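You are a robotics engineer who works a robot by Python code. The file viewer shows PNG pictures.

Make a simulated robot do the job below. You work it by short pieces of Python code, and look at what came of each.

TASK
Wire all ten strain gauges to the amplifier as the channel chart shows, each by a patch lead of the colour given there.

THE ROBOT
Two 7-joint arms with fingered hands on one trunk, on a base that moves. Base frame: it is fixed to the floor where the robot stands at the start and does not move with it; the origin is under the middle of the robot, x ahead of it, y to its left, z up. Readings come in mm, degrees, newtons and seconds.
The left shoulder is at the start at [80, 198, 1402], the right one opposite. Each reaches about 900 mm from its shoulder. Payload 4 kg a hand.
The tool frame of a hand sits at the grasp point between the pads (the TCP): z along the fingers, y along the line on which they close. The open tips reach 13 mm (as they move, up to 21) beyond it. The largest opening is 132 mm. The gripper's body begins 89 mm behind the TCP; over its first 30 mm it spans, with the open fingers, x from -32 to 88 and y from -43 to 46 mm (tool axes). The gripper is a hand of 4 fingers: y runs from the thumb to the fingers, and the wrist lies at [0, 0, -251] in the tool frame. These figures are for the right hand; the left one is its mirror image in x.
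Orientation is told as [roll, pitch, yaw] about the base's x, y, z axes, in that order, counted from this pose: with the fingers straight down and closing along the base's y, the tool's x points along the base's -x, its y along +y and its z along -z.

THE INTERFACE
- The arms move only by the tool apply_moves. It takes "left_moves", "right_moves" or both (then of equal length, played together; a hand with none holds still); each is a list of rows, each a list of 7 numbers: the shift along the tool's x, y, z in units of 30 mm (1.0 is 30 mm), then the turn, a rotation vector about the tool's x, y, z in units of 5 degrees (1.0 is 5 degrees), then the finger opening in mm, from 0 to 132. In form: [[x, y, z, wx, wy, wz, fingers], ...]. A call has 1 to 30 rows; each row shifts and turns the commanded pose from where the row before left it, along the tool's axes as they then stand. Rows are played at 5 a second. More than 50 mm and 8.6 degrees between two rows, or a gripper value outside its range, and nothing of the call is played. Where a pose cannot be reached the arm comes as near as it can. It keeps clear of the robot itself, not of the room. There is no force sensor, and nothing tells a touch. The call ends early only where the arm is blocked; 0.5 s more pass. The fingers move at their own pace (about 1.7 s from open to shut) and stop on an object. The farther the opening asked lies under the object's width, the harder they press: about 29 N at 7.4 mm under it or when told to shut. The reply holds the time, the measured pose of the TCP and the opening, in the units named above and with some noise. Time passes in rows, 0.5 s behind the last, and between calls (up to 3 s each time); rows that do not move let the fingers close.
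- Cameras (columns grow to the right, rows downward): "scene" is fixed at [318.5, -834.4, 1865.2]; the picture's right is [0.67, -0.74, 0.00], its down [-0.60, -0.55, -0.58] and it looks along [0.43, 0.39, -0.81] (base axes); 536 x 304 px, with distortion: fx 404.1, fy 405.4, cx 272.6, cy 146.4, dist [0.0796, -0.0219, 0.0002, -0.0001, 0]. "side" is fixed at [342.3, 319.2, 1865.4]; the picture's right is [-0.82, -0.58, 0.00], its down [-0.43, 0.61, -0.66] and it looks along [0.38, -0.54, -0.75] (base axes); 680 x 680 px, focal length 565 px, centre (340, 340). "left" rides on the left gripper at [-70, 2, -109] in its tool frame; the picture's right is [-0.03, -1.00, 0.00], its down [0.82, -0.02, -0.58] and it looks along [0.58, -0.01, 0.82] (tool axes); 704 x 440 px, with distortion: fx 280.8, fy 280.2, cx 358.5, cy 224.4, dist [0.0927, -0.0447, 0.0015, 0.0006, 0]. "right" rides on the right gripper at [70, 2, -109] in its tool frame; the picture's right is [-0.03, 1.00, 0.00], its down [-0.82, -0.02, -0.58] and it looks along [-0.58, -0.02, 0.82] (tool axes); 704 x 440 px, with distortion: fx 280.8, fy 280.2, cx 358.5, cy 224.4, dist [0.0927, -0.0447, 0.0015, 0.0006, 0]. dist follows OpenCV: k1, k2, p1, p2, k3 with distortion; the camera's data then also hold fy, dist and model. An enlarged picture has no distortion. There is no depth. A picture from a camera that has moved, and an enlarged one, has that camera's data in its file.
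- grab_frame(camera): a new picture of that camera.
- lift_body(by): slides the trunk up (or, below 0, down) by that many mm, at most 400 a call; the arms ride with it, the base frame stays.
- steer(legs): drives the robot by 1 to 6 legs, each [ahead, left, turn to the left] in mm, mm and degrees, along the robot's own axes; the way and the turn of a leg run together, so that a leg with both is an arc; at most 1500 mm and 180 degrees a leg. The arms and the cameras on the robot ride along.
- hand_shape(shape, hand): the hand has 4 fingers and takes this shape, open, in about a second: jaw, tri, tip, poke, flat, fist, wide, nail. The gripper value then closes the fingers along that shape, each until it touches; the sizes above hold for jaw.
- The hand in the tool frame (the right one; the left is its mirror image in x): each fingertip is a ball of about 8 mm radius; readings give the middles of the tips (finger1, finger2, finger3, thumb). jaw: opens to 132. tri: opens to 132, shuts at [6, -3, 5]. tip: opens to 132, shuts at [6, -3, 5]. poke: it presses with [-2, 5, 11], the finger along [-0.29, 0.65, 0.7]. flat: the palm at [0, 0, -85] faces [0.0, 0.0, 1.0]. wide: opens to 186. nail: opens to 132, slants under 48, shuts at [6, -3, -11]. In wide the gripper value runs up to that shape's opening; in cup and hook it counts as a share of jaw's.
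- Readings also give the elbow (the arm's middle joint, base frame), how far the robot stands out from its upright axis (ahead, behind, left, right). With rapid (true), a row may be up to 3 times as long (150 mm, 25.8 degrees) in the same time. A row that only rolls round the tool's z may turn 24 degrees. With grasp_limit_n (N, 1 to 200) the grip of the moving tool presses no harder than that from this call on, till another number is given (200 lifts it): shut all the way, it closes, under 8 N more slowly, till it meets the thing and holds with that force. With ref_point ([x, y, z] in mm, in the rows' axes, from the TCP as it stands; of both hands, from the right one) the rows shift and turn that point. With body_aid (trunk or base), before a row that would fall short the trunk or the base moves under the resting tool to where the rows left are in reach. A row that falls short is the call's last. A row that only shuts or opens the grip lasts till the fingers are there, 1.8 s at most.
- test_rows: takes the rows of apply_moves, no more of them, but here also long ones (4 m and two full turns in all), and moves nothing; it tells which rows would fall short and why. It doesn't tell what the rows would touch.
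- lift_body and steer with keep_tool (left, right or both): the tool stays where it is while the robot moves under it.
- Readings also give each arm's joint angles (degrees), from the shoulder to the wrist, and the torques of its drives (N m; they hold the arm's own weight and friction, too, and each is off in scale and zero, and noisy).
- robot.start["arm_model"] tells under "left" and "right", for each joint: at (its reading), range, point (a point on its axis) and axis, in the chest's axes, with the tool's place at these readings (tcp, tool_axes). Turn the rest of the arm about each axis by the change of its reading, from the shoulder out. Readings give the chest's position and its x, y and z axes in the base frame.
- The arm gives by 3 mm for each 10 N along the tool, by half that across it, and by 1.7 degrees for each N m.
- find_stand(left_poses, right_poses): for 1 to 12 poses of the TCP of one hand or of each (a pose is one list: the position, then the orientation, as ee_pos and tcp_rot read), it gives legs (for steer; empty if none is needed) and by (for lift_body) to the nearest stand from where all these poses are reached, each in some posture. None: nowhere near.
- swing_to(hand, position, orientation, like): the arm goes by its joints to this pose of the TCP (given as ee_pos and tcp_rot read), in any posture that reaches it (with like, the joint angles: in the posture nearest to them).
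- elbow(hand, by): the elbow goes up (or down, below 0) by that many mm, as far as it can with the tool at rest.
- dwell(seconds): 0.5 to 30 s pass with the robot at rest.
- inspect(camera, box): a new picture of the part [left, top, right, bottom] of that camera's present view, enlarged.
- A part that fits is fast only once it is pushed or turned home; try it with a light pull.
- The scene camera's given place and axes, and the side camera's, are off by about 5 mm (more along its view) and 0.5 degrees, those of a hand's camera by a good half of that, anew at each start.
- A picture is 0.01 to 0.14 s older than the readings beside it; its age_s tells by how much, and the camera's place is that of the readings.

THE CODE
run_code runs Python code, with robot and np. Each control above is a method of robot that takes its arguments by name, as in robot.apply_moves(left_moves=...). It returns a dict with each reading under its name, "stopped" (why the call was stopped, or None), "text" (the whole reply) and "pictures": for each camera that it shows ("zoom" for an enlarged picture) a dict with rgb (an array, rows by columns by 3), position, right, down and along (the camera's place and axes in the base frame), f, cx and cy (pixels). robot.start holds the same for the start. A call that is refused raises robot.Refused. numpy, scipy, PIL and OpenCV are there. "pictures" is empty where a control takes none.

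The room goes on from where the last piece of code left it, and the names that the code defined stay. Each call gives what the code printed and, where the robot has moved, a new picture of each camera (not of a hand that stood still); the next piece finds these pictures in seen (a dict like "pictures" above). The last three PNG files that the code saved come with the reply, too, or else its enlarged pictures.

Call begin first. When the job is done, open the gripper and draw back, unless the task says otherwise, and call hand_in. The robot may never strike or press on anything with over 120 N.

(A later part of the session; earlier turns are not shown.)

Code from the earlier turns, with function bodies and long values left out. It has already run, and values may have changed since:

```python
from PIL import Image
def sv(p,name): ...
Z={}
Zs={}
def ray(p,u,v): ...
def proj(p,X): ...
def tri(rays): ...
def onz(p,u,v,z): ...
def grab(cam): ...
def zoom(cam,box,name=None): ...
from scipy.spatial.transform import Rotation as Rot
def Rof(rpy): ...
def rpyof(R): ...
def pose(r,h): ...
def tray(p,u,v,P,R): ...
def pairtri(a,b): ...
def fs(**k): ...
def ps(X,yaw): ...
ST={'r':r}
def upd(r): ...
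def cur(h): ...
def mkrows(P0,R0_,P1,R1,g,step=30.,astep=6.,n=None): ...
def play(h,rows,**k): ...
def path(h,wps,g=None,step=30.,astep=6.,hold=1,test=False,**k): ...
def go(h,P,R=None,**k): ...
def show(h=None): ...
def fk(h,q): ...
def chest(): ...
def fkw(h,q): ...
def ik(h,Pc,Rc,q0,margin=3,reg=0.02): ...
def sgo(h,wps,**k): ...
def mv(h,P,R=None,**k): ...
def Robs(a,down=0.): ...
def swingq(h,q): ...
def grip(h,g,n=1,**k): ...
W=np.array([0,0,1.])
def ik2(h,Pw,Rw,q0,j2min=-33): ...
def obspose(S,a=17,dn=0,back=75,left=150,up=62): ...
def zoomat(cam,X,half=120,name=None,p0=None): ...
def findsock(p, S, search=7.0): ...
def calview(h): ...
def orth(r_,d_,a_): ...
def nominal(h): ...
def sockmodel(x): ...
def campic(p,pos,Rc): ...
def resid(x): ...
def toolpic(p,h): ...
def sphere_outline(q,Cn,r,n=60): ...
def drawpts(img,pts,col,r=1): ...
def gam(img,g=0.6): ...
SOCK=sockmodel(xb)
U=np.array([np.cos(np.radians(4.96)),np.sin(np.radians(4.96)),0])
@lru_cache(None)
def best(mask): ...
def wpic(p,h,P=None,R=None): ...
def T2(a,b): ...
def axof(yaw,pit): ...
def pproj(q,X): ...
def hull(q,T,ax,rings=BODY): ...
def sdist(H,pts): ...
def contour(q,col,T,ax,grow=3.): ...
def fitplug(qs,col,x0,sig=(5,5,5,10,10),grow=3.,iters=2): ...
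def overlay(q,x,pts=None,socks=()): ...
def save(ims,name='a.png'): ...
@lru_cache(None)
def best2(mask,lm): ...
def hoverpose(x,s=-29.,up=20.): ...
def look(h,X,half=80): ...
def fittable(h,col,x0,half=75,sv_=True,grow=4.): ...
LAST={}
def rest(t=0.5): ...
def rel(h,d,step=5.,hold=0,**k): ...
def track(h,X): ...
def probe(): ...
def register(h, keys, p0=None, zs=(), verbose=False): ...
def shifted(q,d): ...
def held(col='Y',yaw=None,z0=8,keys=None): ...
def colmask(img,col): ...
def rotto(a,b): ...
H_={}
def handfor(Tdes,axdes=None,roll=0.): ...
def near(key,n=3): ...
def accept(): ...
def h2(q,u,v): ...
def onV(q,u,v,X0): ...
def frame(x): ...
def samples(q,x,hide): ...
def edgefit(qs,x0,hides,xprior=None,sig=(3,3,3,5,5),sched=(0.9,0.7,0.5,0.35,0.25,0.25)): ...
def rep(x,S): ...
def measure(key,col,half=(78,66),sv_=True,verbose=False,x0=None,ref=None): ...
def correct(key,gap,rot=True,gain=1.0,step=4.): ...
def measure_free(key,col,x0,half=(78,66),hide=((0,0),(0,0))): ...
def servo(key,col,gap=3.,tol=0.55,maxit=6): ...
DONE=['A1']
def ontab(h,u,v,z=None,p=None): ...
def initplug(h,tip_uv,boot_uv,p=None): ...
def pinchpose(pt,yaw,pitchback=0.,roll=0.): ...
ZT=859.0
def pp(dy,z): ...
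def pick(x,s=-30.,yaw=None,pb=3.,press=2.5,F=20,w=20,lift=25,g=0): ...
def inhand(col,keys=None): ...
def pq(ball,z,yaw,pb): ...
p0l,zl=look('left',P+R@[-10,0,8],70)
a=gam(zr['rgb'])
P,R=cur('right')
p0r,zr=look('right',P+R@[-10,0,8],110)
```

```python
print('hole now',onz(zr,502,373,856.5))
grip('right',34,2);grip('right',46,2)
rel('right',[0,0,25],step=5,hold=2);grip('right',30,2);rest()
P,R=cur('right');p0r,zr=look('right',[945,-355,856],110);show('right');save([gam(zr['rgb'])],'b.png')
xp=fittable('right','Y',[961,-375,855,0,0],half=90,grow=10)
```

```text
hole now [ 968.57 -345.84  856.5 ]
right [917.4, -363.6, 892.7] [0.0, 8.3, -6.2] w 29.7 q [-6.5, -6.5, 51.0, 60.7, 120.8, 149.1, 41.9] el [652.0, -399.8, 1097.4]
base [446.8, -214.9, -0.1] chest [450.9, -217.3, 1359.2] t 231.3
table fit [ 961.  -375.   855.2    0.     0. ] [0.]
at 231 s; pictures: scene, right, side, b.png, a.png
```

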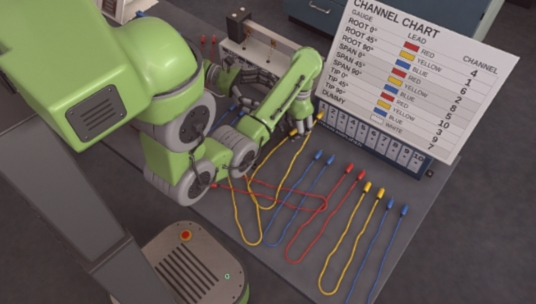

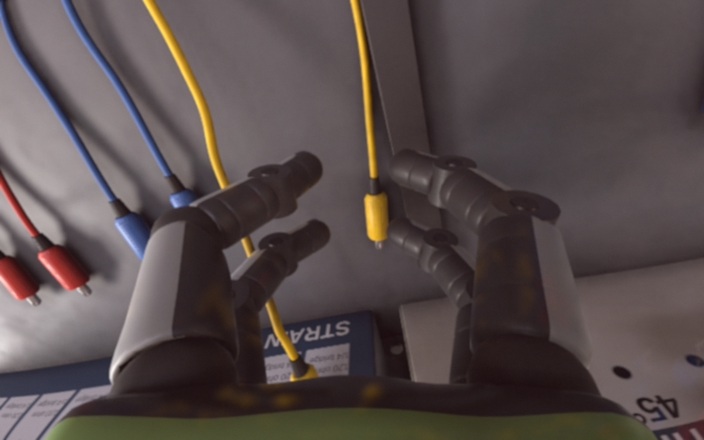

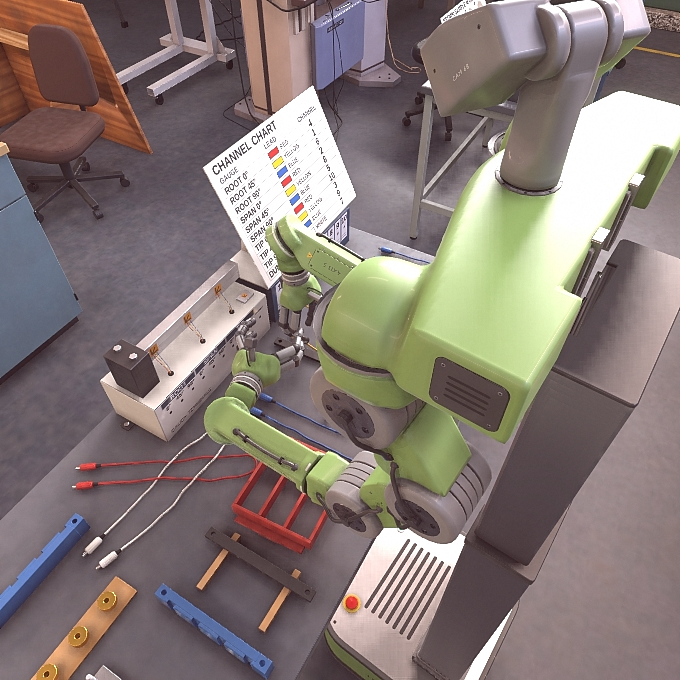

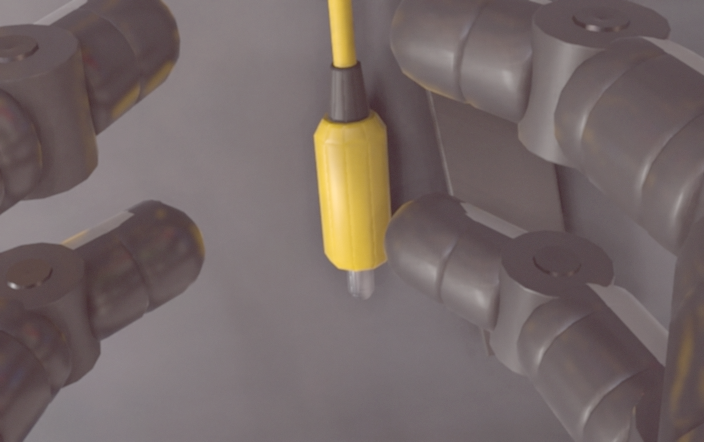

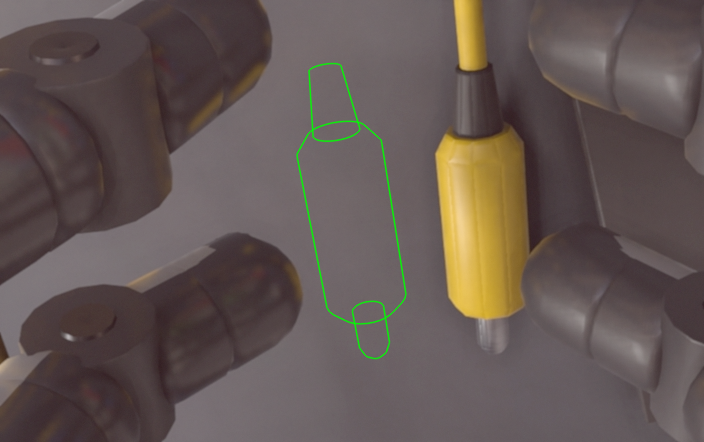

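```python
xp=fittable('right','Y',[961,-356,855,0,0],half=90,grow=5)
print('edge',onz(zr,450,195,856.5),onz(zr,432,95,856.5))
ed=onz(zr,450,195,856.5)[1]
def pq(ball,z,yaw,pb): return pinchpose([xp[0]-30,ball-19,z],yaw,pb)
sgo('right',[pq(ed-2,ZT+20,6,8),pq(ed-3,ZT+12,6,8)],g=22,step=6,hold=1)
sgo('right',[pq(ed-10,ZT+7,6,8),pq(ed-13,ZT+2,4,8),pq(ed-25,ZT+1.5,-8,8)],step=2,astep=2,hold=2)
P,R=cur('right');p0r,zr=look('right',P+R@[-10,0,8],110);p0l,zl=look('left',P+R@[-10,0,8],70);save([gam(zr['rgb']),gam(zl['rgb'])]);show('right')
```

```text
table fit [ 963.47 -355.87  855.2    -2.81   -0.  ] [42.]
edge [ 941.56 -336.29  856.5 ] [ 921.08 -338.31  856.5 ]
right [917.8, -379.1, 867.6] [0.1, 8.0, -7.9] w 22.5 q [-4.3, -5.7, 45.0, 63.5, 125.4, 143.2, 46.1] el [643.0, -404.4, 1087.1]
base [446.8, -214.9, -0.1] chest [451.0, -217.3, 1359.2] t 236.4
at 236 s; pictures: scene, right, side, a.png
```

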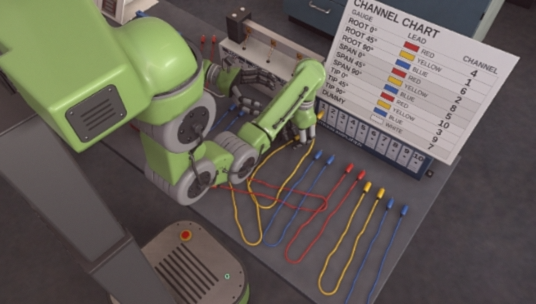

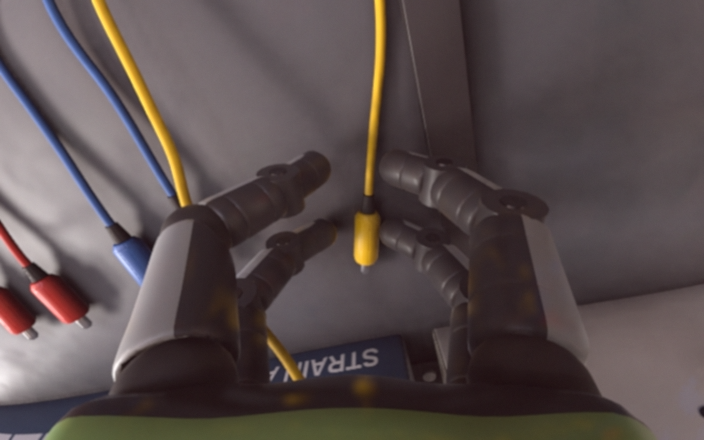

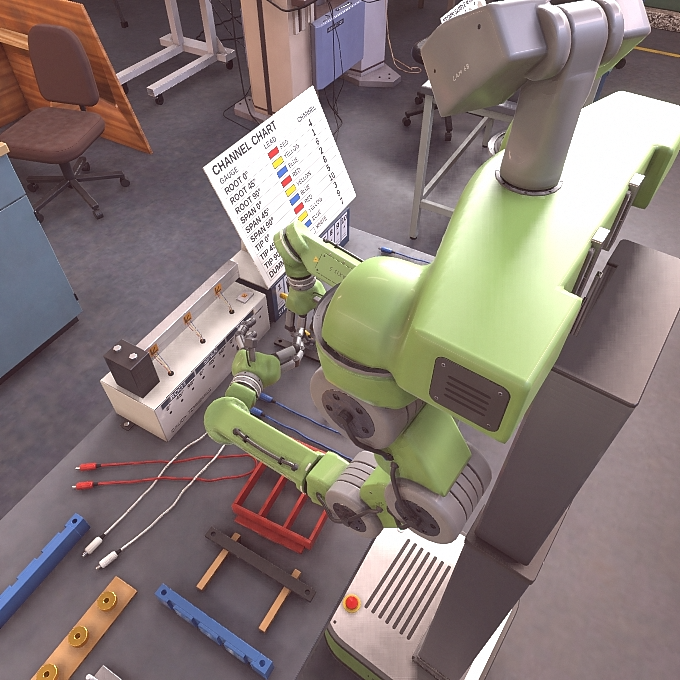

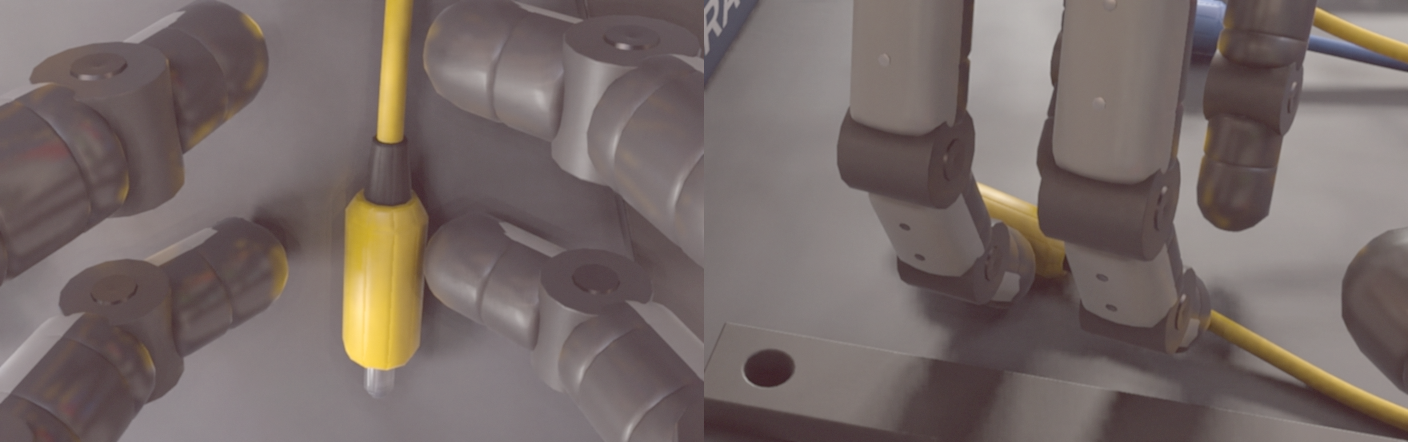

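```python
P,R=cur('right');pt=P+R@[-18,0,5]
sgo('right',[pinchpose([pt[0],pt[1]+2,ZT+1],-10,3),pinchpose([pt[0],pt[1]+2,ZT-2.5],-10,3)],step=2,astep=2,hold=1);r=ST['r'];print('down',r['right_ee_pos'],r['right_joint torques'][1:4])
grip('right',0,2,grasp_limit_n=20);r=ST['r'];print('shut',r['right_ee_pos'],r['right_fingertips'])
rel('right',[0,0,25],step=5,hold=2);print('up',ST['r']['right_fingertips'])
H_['tip']=np.array([-48,0,9.]);H_['ax']=Rof([0,3,0]).T@np.array([1.,0,0])
inhand('Y')
```

```text
down [917.6, -376.9, 865.6] [10.4, 8.68, 4.52]
shut [916.2, -376.3, 864.9] [[18.1, 6.8, 5.4], [-18.1, 12.6, 5.0], [-18.0, -13.8, 4.1], [19.2, -2.6, 5.3]]
up [[18.3, 6.5, 5.8], [-17.9, 10.4, 3.3], [-17.9, -10.8, 4.1], [17.7, -1.1, 5.3]]
x [ 961.92 -385.66  881.61  -11.87    2.15] [[63, 13, 35], [9, 7, 15]] tip [-46.31  -0.75   5.19] ax [-1.   -0.03 -0.09] pinch z 7.738478435612045
at 241 s; pictures: scene, right, side, a.png
```

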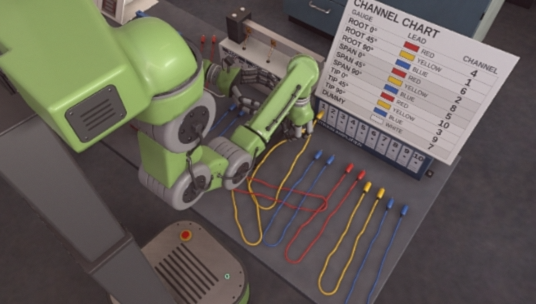

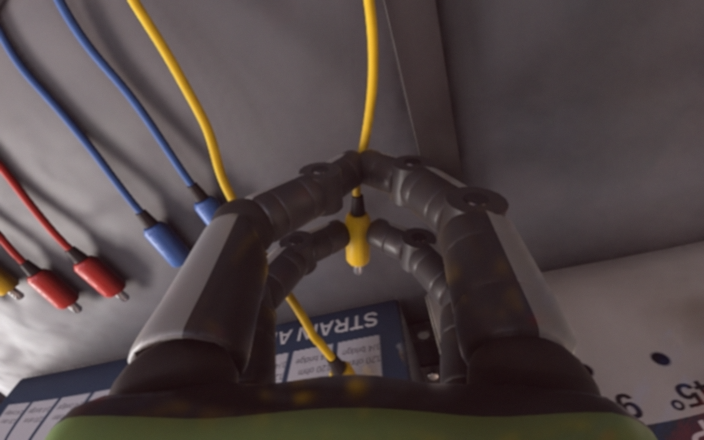

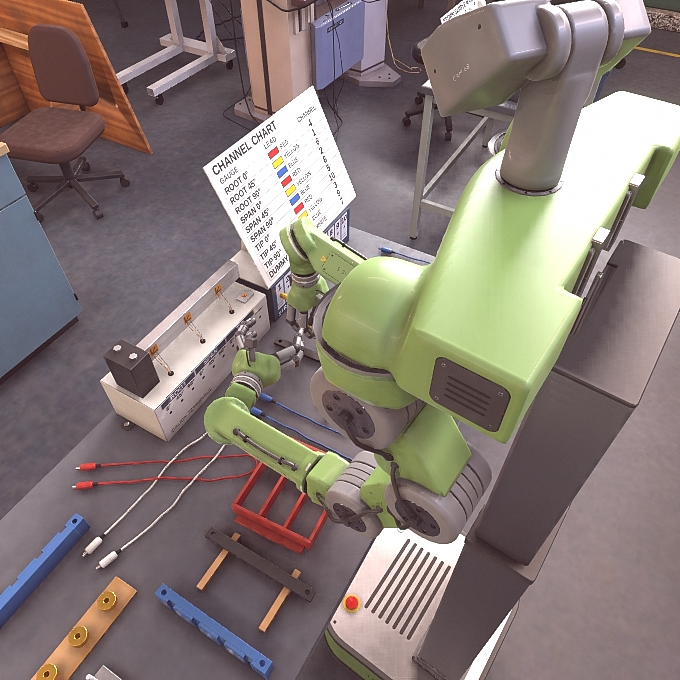

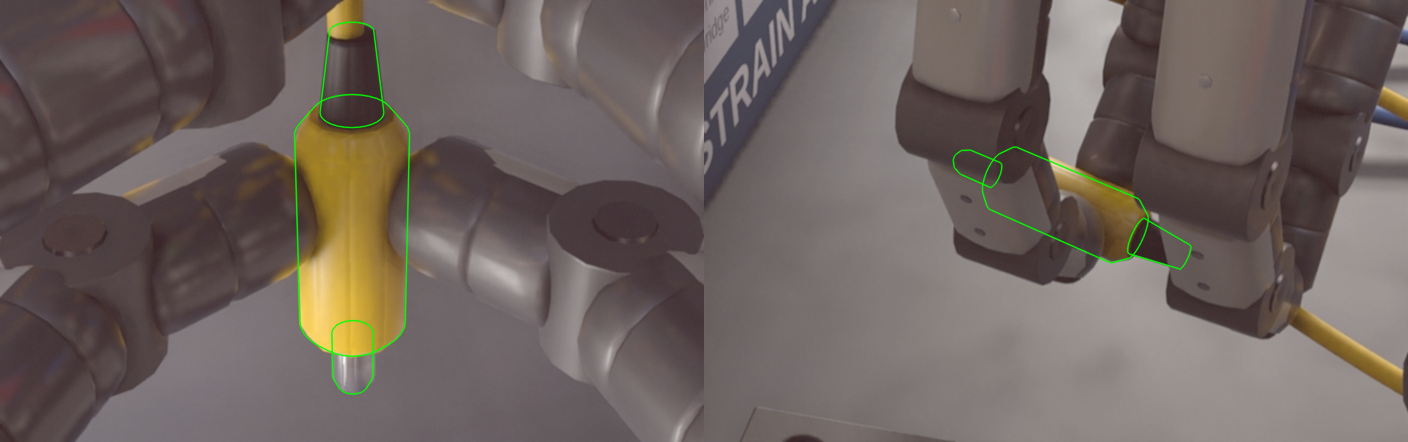

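```python
accept()
def obsfor(key):
    S=SOCK[key];q0=ST['r']['left_joint angles']
    opts=[dict(a=20,dn=8,back=92,left=150,up=55)]
    if key in('G1','G2','G3'): opts=[dict(a=a,dn=dn,back=70,left=150,up=55) for a,dn in((24,10),(30,12),(36,14))]
    else: opts+=[dict(a=26,dn=10,back=92,left=150,up=55),dict(a=16,dn=4,back=88,left=150,up=58)]
    for o in opts:
        P_,R_=obspose(S,**o);q,e=ik2('left',P_,R_,q0,j2min=-39)
        if e<1 and abs(q[5])<158: return P_,R_
    raise RuntimeError('no observer pose')
def observe(key):
    P_,R_=obsfor(key);P,R=cur('left')
    if np.linalg.norm(P-P_)<60: wp=[(P_,R_)]
    else: wp=[(P-12*U+15*W,R),((P+P_)/2-22*U+15*W,Rot.from_matrix([R,R_]).mean().as_matrix()),(P_-20*U+15*W,R_),(P_,R_)]
    sgo('left',wp,g=90,hold=1);show('left')
observe('G2')
def carry(key,gap=16,high=45,roll=0.,via=(),step=20):
    P,R=cur('right');S=SOCK[key];P1,R1=handfor(S-60*U+high*W,roll=roll)
    wp=[(np.array([P[0],P[1],max(P[2],P1[2])]),R)]+list(via)+[(P1,R1),handfor(S-40*U+8*W,roll=roll)]
    sgo('right',wp,step=step,hold=0)
    sgo('right',[handfor(S-gap*U,roll=roll)],step=8,hold=2);show('right');print(ST['r']['right_fingertips'])
carry('G2');x=measure('G2','Y')
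```

```text
left [904.1, 99.8, 974.6] [-1.6, -80.0, -64.2] w 87.3 q [51.9, -1.9, 51.7, 29.6, 137.4, -152.1, 47.2] el [621.4, 94.9, 1108.4]
base [446.8, -214.9, -0.1] chest [449.4, -215.6, 1357.4] t 245.1
right [932.2, -52.5, 928.6] [0.3, 5.0, 6.7] w 0.0 q [-40.6, 32.1, 25.3, 41.7, 136.6, 129.2, 77.7] el [721.6, -251.9, 1167.0]
base [446.8, -214.9, -0.1] chest [450.5, -213.1, 1371.2] t 252.9
[[18.3, 6.5, 5.8], [-17.9, 10.4, 3.3], [-17.9, -10.8, 4.1], [19.7, -2.0, 5.3]]
G2 gap 14.50 left -3.10 up -0.84 yaw 0.16 pitch -0.41 [[54, 14, 21], [16, 27, 17]] tip/tool [-46.5  -0.9   6.5] socks  6 / G1G2G3 5
at 253 s; pictures: scene, right, left, side, a.png
```

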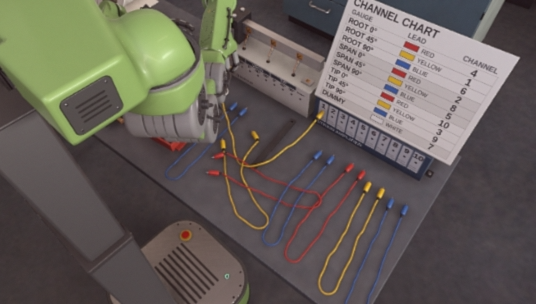

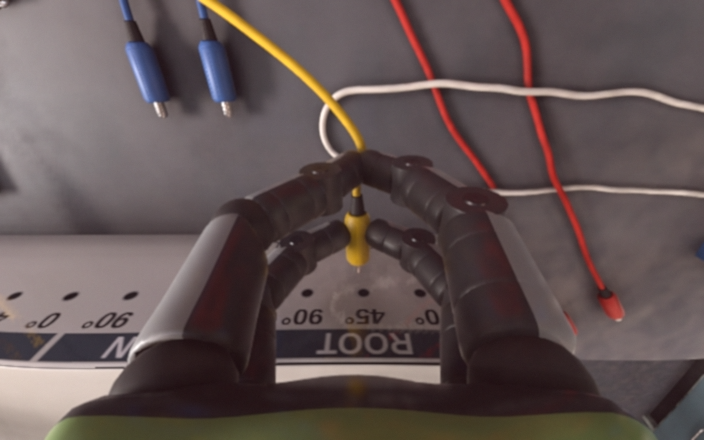

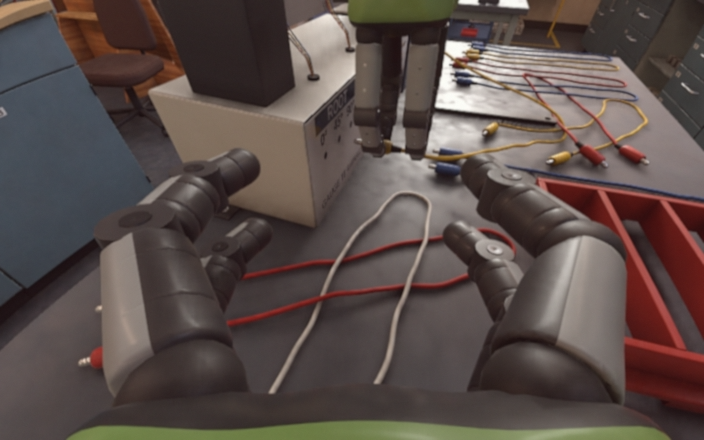

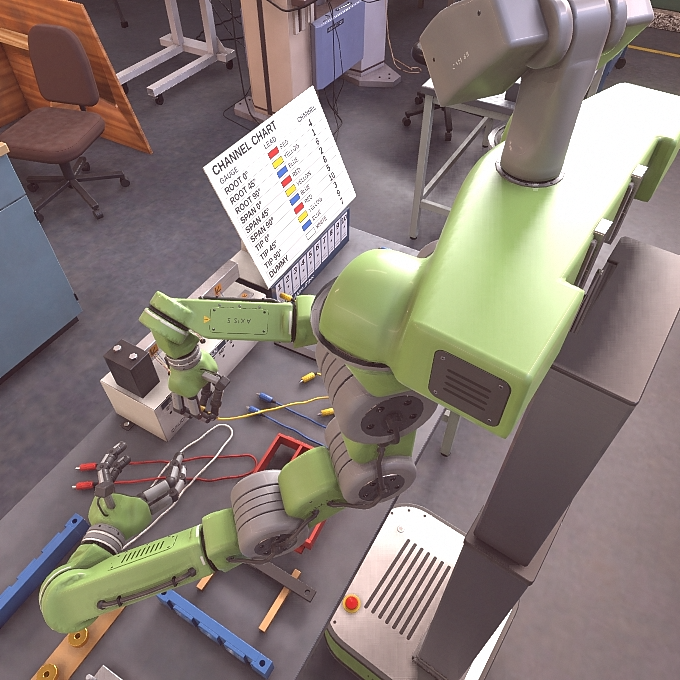

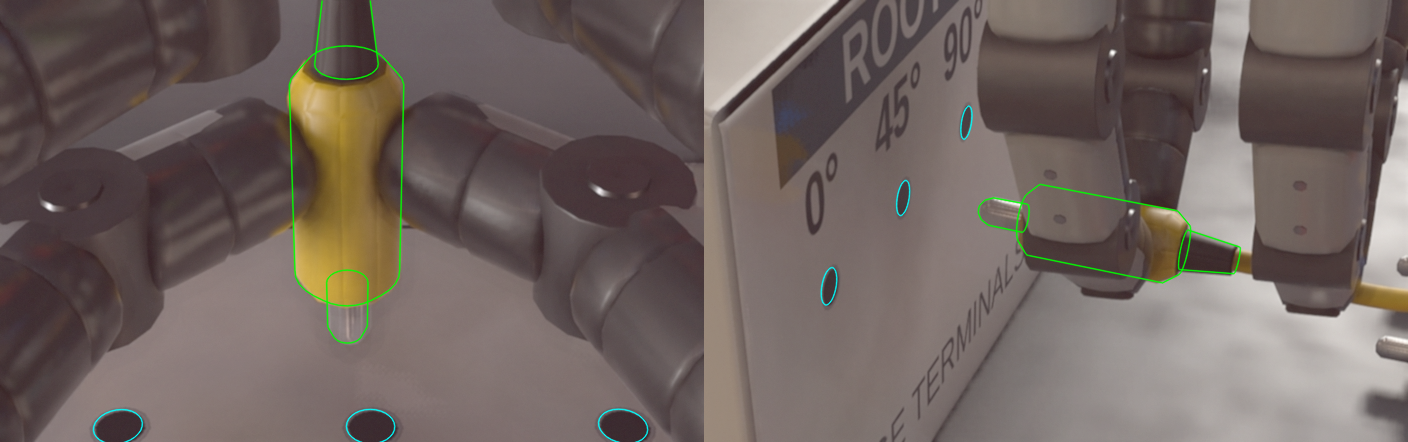

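```python
def gapof(key): return -(LAST['x'][:3]-SOCK[key])@U
def tq(): return ST['r']['right_joint torques']
def push(key,col,steps=(4,3,3,2.5,2,1.5,1.5)):
    g0=gapof(key);tot=-g0;p0=LAST['x'][4];tt0=LAST['tt'].copy();LAST['over']=0
    for i,d in enumerate(steps):
        d=d+(g0 if i==0 else 0)
        rel('right',d*U,step=2,hold=1);tot+=d
        x=measure(key,col,sv_=True);ft=ST['r']['right_fingertips'];LAST['over']=tot+gapof(key)
        print(f"    cmd {tot:.1f} j2 {tq()[1]:.1f} j6 {tq()[5]:.2f} j1 {tq()[0]:.1f} sep {ft[1][1]-ft[2][1]:.1f}")
        if gapof(key)<-9.7: return True
        if abs(x[4]-p0)>5 or LAST['over']>9.5: print('  abort');return False
    return False
accept();ok=servo('G2','Y');print(ok)
if ok: print(push('G2','Y'))
```

```text
G2 gap 5.79 left -0.21 up -0.41 yaw 0.18 pitch 0.15 [[59, 13, 30], [18, 20, 18]] tip/tool [-46.9  -0.9   6.6] socks G2 4 / G1G2 4
G2 gap 2.94 left -0.34 up 0.05 yaw 0.31 pitch 0.42 [[58, 13, 31], [10, 20, 19]] tip/tool [-46.8  -0.8   6.4] socks G2 4 / G1G2 4
True
G2 gap -2.59 left -0.21 up -0.12 yaw 1.15 pitch 0.35 [[58, 2, 32], [11, 8, 18]] tip/tool [-46.8  -0.3   6.6] socks  2 / G1 2
    cmd 4.0 j2 27.8 j6 -0.79 j1 1.9 sep 21.2
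G2 gap -3.54 left 2.37 up 0.68 yaw 0.54 pitch -0.31 [[56, 2, 34], [8, 3, 23]] tip/tool [-47.4  -0.6   7.5] socks  3 / G1 2
    cmd 7.0 j2 29.0 j6 -1.37 j1 2.2 sep 21.2
G2 gap -5.14 left 0.26 up -0.26 yaw -0.24 pitch 1.68 [[61, 0, 33], [10, 0, 25]] tip/tool [-46.5  -1.1   5.8] socks  3 / G1 2
    cmd 10.0 j2 29.6 j6 -2.17 j1 2.0 sep 21.2
G2 gap -8.93 left -0.06 up -0.28 yaw 0.51 pitch 2.34 [[65, 0, 32], [8, 0, 27]] tip/tool [-46.1  -0.6   5.1] socks  3 / G1 2
    cmd 12.5 j2 29.1 j6 -2.37 j1 2.8 sep 21.2
G2 gap -10.18 left -0.09 up -0.39 yaw 0.33 pitch 0.99 [[62, 0, 33], [9, 0, 17]] tip/tool [-46.2  -0.8   6. ] socks  3 / G1 2
    cmd 14.5 j2 30.9 j6 -2.88 j1 3.9 sep 21.2
True
at 261 s; pictures: scene, right, side, a.png
```

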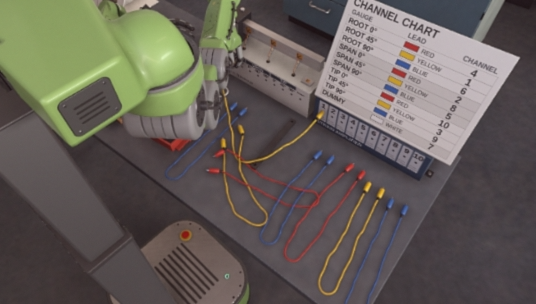

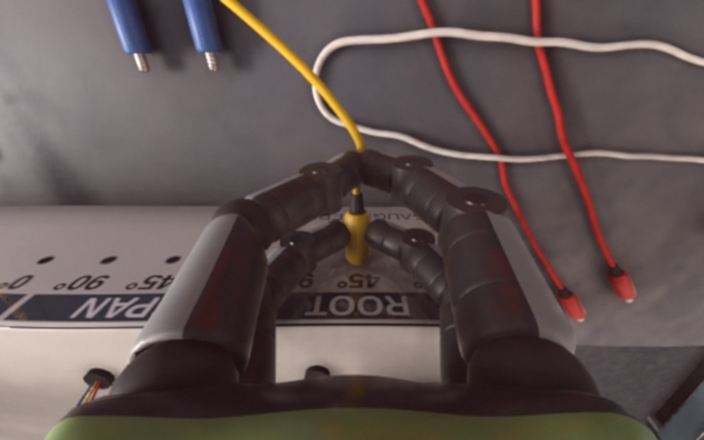

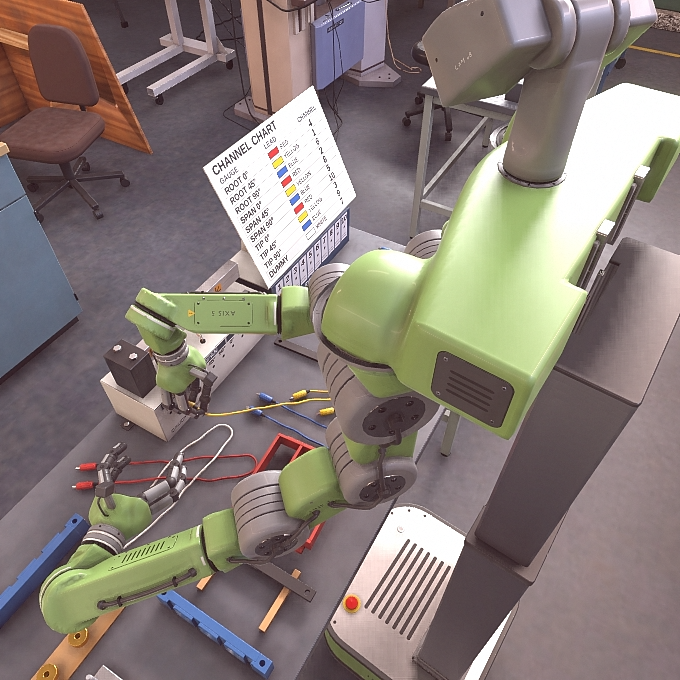

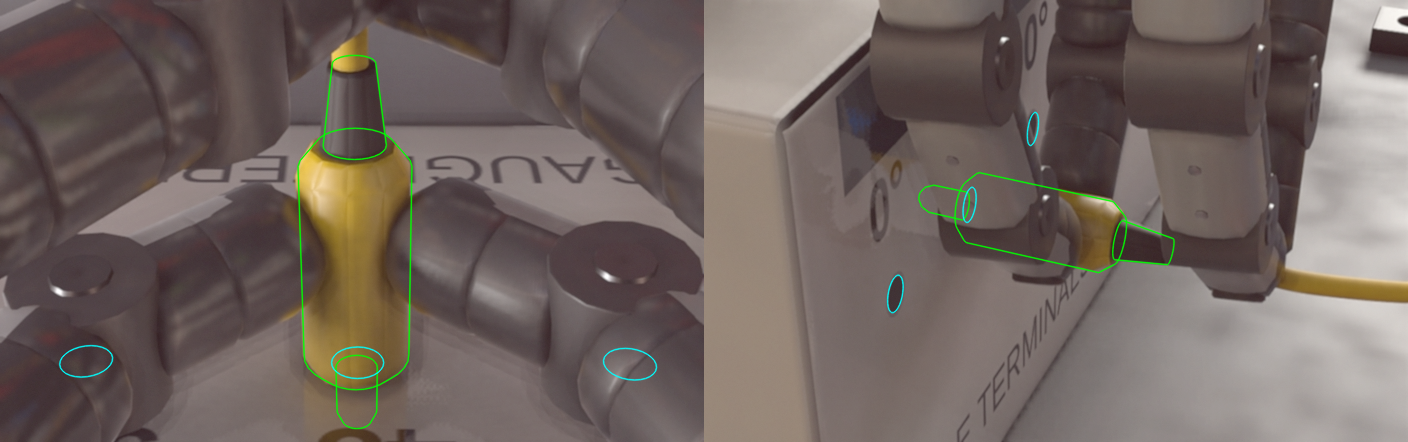

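```python
def finish(key,col,w=19,up=None):
    rel('right',-(LAST['over']+2.5)*U,step=2,hold=1);x=measure(key,col,sv_=False);print('   pull j6',tq()[5])
    if gapof(key)>-9.0: print('NOT FAST');return False
    rel('right',2.5*U,step=2.5,hold=0)
    grip('right',w,2,grasp_limit_n=200)
    P,R=cur('right');rel('right',-8*U-30*R[:,2],step=6,hold=1)
    x=measure_free(key,col,[*(SOCK[key]+10.2*U),5,0]);DONE.append(key);return True
finish('G2','Y')
P,R=cur('right')
sgo('right',[(P-40*U+[0,0,25],None),([850,-230,985],Rof([0,0,5]))],g=100);show('right')
zoom('scene',[150,90,400,270],'b');im=Image.open('b.png');im.resize((im.width*2,im.height*2),Image.LANCZOS).save('b.png')
```

```text
G2 gap -10.21 left 0.49 up 0.39 yaw 1.16 pitch 0.73 [[56, 0, 36], [9, 0, 17]] tip/tool [-47.5  -0.2   7.1] socks  3 / G1 2
   pull j6 0.97
G2 gap -10.12 left 0.18 up 0.36 yaw 0.72 pitch 2.17 | gap -10.16 left -0.11 up 0.06 yaw 0.09 pitch 1.34 [[118, 0, 30], [101, 0, 19]]
right [848.2, -229.8, 985.0] [0.0, 0.1, 5.0] w 100.0 q [-30.1, -27.7, 78.5, 63.3, 117.1, 151.4, 51.8] el [588.7, -378.0, 1146.8]
base [446.8, -214.9, -0.1] chest [450.5, -213.9, 1373.8] t 267.8
at 268 s; pictures: scene, right, side, a.png, b.png
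```

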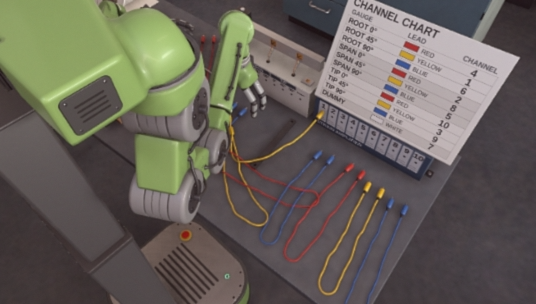

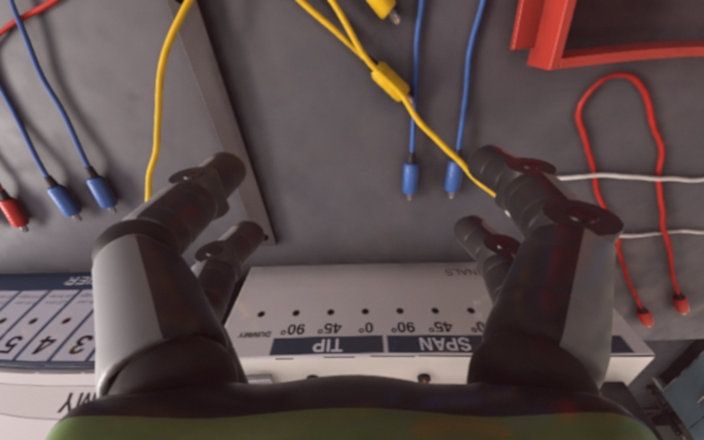

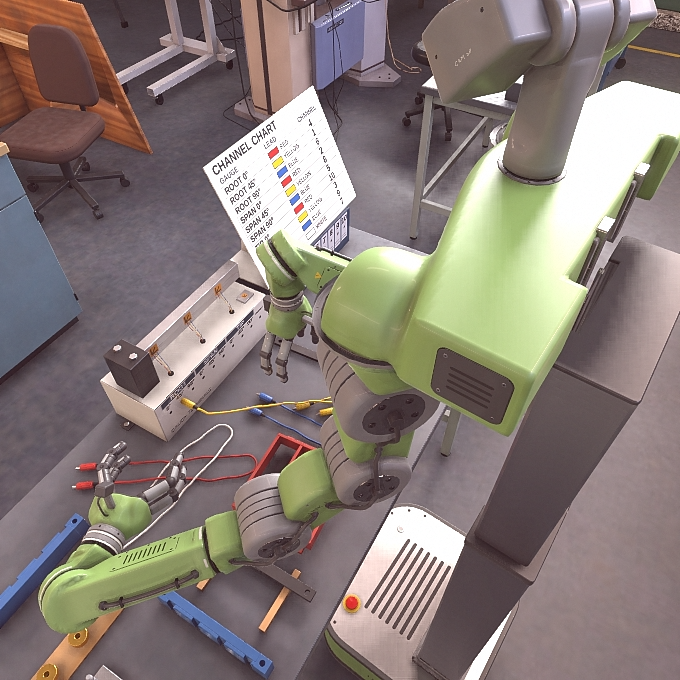

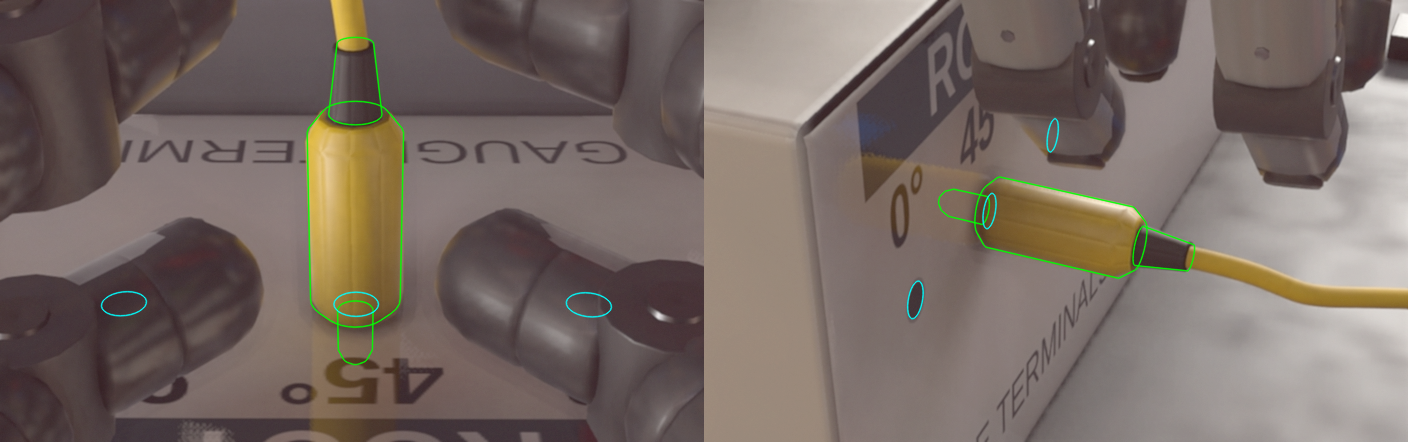

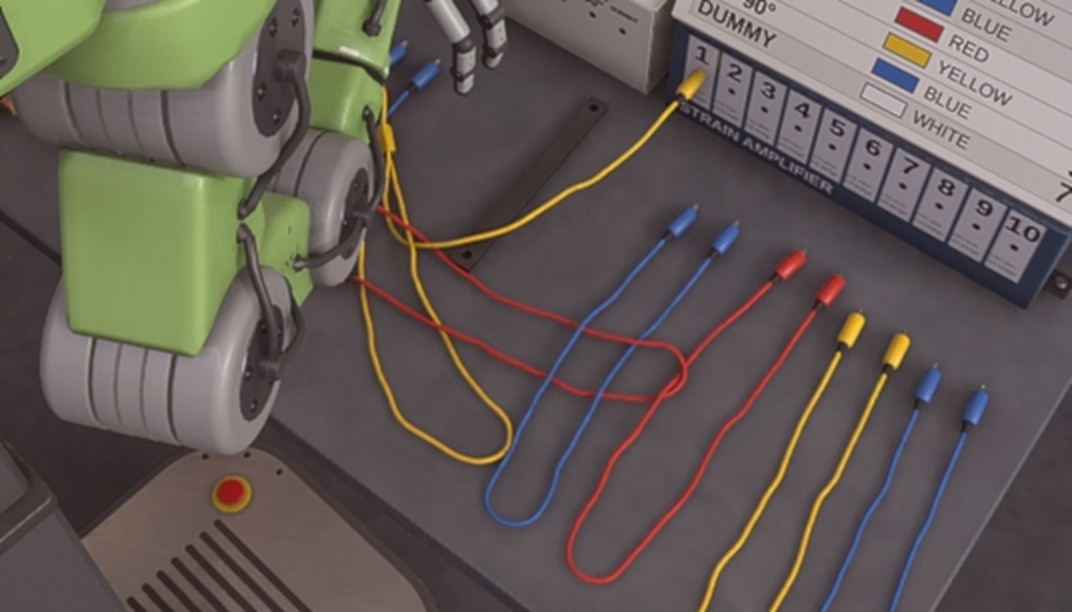

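```python
zs=Z['b']
print('bar holes',onz(zs,594/2,107/2,858.8),onz(zs,467/2,255/2,858.8),'were',onz(Zs['leads_scene'],486/2,49/2,858.8),onz(Zs['leads_scene'],353/2,184/2,858.8))
pr=wpic(grab('right'),'right')
xb1=initplug('right',(409,201),(412,150),pr);xb2=initplug('right',(451,199),(458,150),pr);print(xb1,xb2)
zr=wpic(zoom('right',[300,0,600,230]),'right');zs=zoom('side',[170,360,350,470]);save([gam(zr['rgb'],.8)]);save([zs['rgb']],'b.png')
```

```text
bar holes [ 967.63 -325.4   858.8 ] [ 768.43 -352.24  858.8 ] were [ 960.34 -340.24  858.8 ] [ 760.02 -353.35  858.8 ]
[ 914.13 -175.3   855.2     6.54    0.  ] [ 910.9  -134.85  855.2     7.41    0.  ]
at 268 s; pictures: a.png, b.png
```

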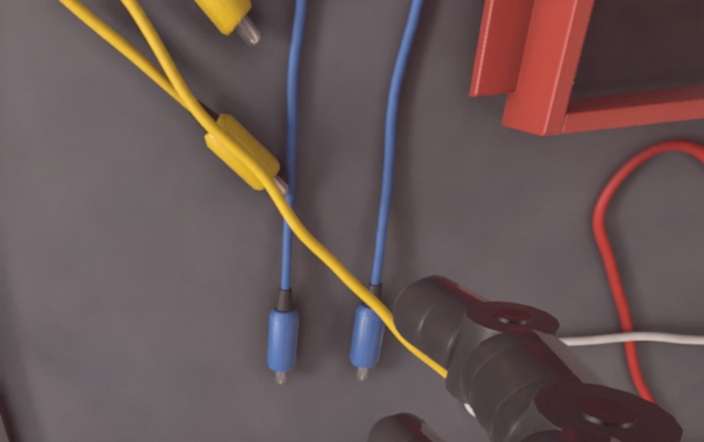

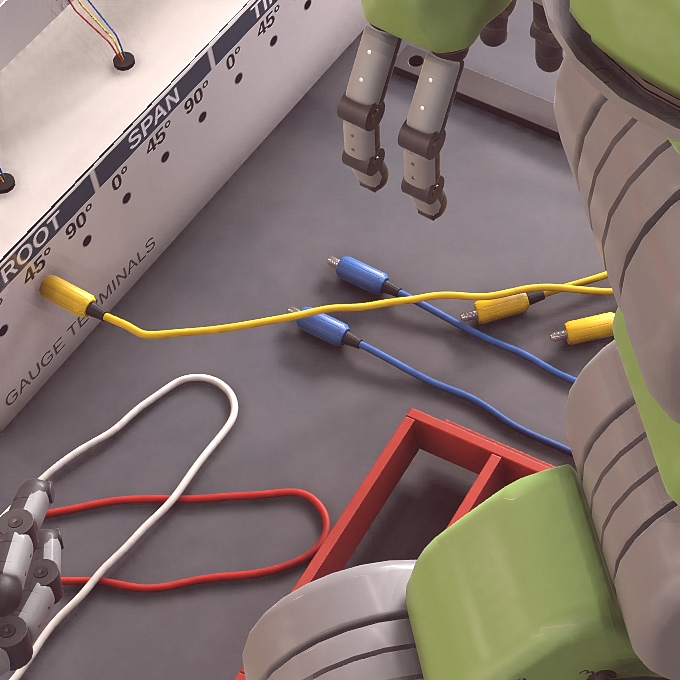

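```python
def curve3d(pa_,A,pb_,B):
    B=np.array(B,float);Bd=np.vstack([np.linspace(B[i],B[i+1],25) for i in range(len(B)-1)]);rb=[ray(pb_,*b) for b in Bd]
    for a in A:
        o,d=ray(pa_,*a);es=[abs((o2-o)@np.cross(d,d2))/np.linalg.norm(np.cross(d,d2)) for o2,d2 in rb];j=int(np.argmin(es))
        print(a,tri([(o,d),rb[j]])[0].round(0),round(es[j],1))
curve3d(zr,[(445,374),(392,324),(345,282),(298,229),(270,183),(215,130),(180,85),(130,5)],zs,[(105,317),(145,333),(220,325),(300,313),(390,301),(440,294),(490,295),(540,287),(610,288)])
```

```text
(445, 374) [ 881. -120.  900.] 0.4
(392, 324) [ 864. -144.  892.] 0.0
(345, 282) [ 851. -165.  885.] 0.3
(298, 229) [ 833. -185.  881.] 0.3
(270, 183) [ 818. -198.  878.] 0.1
(215, 130) [ 803. -219.  871.] 0.5
(180, 85) [ 790. -233.  868.] 0.4
(130, 5) [ 769. -250.  865.] 0.8
at 268 s; pictures: none, as the robot has not moved
```

```python
mv('right',[900,-330,1000],Rof([0,0,5]))
upd(robot.steer(legs=[[-170,0,0]]));show()
zs=zoom('scene',[150,90,400,270],'b');im=Image.open('b.png');im.resize((im.width*2,im.height*2),Image.LANCZOS).save('b.png')
zoom('right',[100,0,620,325],'a')
```

```text
left [732.1, 102.6, 974.2] [-0.9, -80.0, -64.7] w 87.3 q [51.9, 2.8, 35.1, 45.5, 141.4, -154.7, 53.7] el [444.4, 92.9, 1089.7]
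right [727.3, -327.5, 1000.6] [0.0, 0.0, 5.1] w 100.0 q [-12.8, -26.4, 84.8, 55.7, 116.9, 151.5, 34.4] el [441.2, -391.6, 1160.2]
base [278.1, -216.0, -0.1] chest [275.7, -214.0, 1367.7] t 271.2
at 271 s; pictures: scene, right, left, side, b.png, a.png
```

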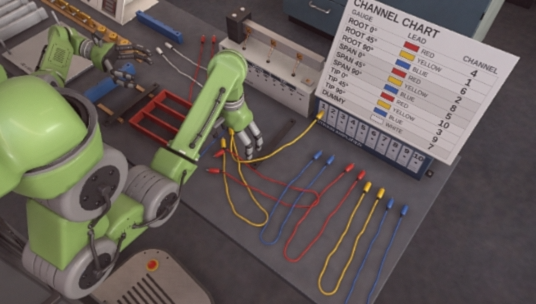

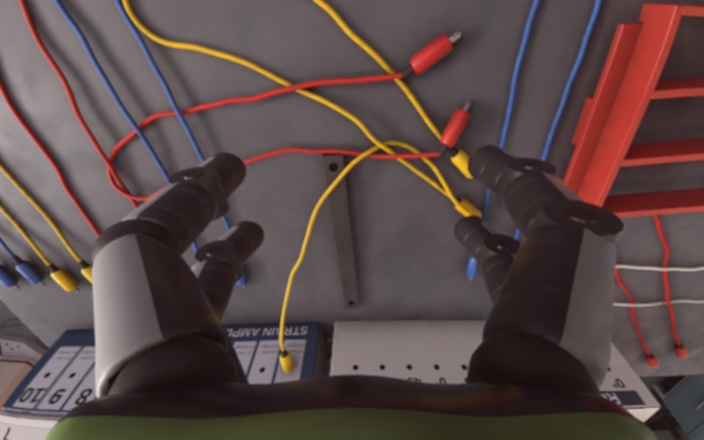

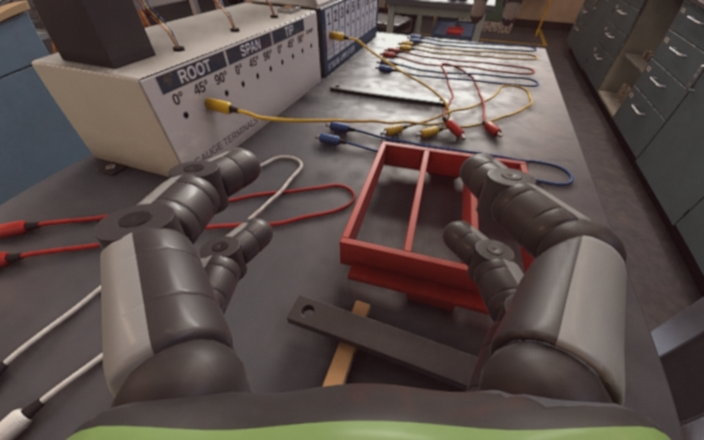

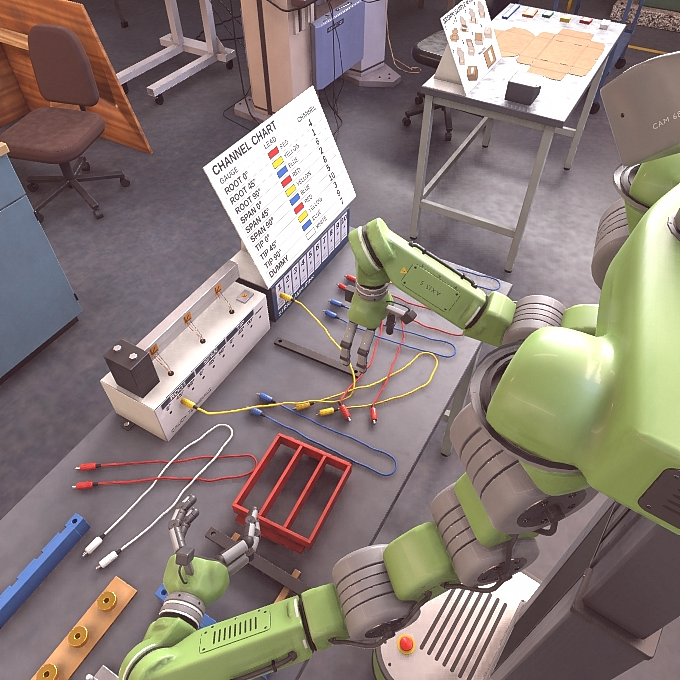

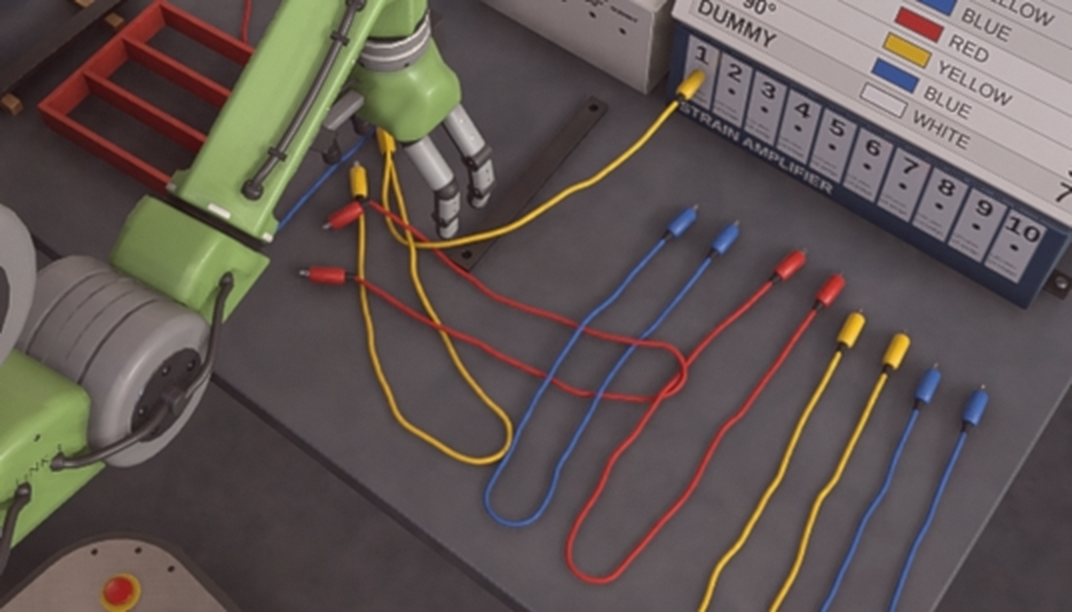

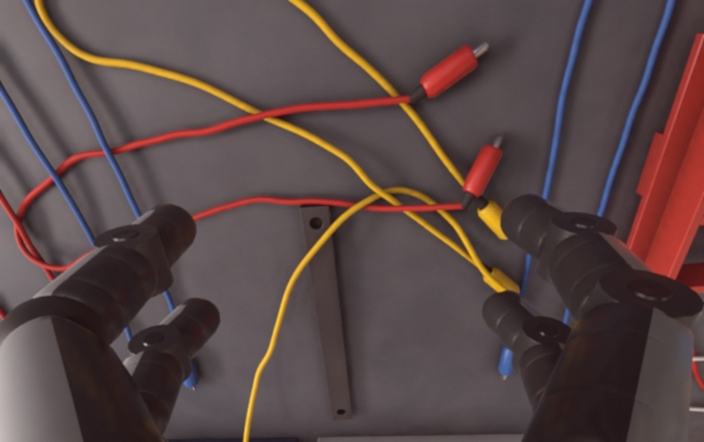

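```python
za_=wpic(Z['a'],'right')
xrb=initplug('right',(499,137),(464,206),za_);xra=initplug('right',(489,46),(410,99),za_);print(xrb,xra)
def yawpath(h,P1,yaw1,pb=0.):
    # waypoints that turn the right way round without taking the short cut
    P,R=cur(h);y0=YAW[0];n=max(1,int(np.ceil(abs(yaw1-y0)/60)));YAW[0]=yaw1
    return [(P+(np.array(P1)-P)*(i+1)/n,Rof([0,pb*(i+1)/n,y0+(yaw1-y0)*(i+1)/n])) for i in range(n)]
YAW=[5.]
yb=xrb[3]%360
pt=xrb[:3]-25*axof(yb,0)
sgo('right',yawpath('right',[*(pt[:2]+18*axof(yb,0)[:2]),925],yb),g=26,astep=8,hold=2);show('right')
xrb=fittable('right','R',xrb,half=100,grow=5)
```

```text
[ 704.51 -235.67  855.2   165.64    0.  ] [ 659.71 -254.06  855.2   125.79    0.  ]
right [713.2, -239.7, 925.3] [0.0, 0.0, 165.8] w 25.4 q [-26.0, -26.7, 86.7, 40.7, 136.0, 125.5, -94.2] el [437.6, -373.6, 1155.2]
base [278.2, -216.0, -0.1] chest [280.1, -212.9, 1356.8] t 276.0
table fit [ 704.23 -235.5   855.2   156.81   -0.  ] [39.]
at 276 s; pictures: scene, right, side, a.png
```

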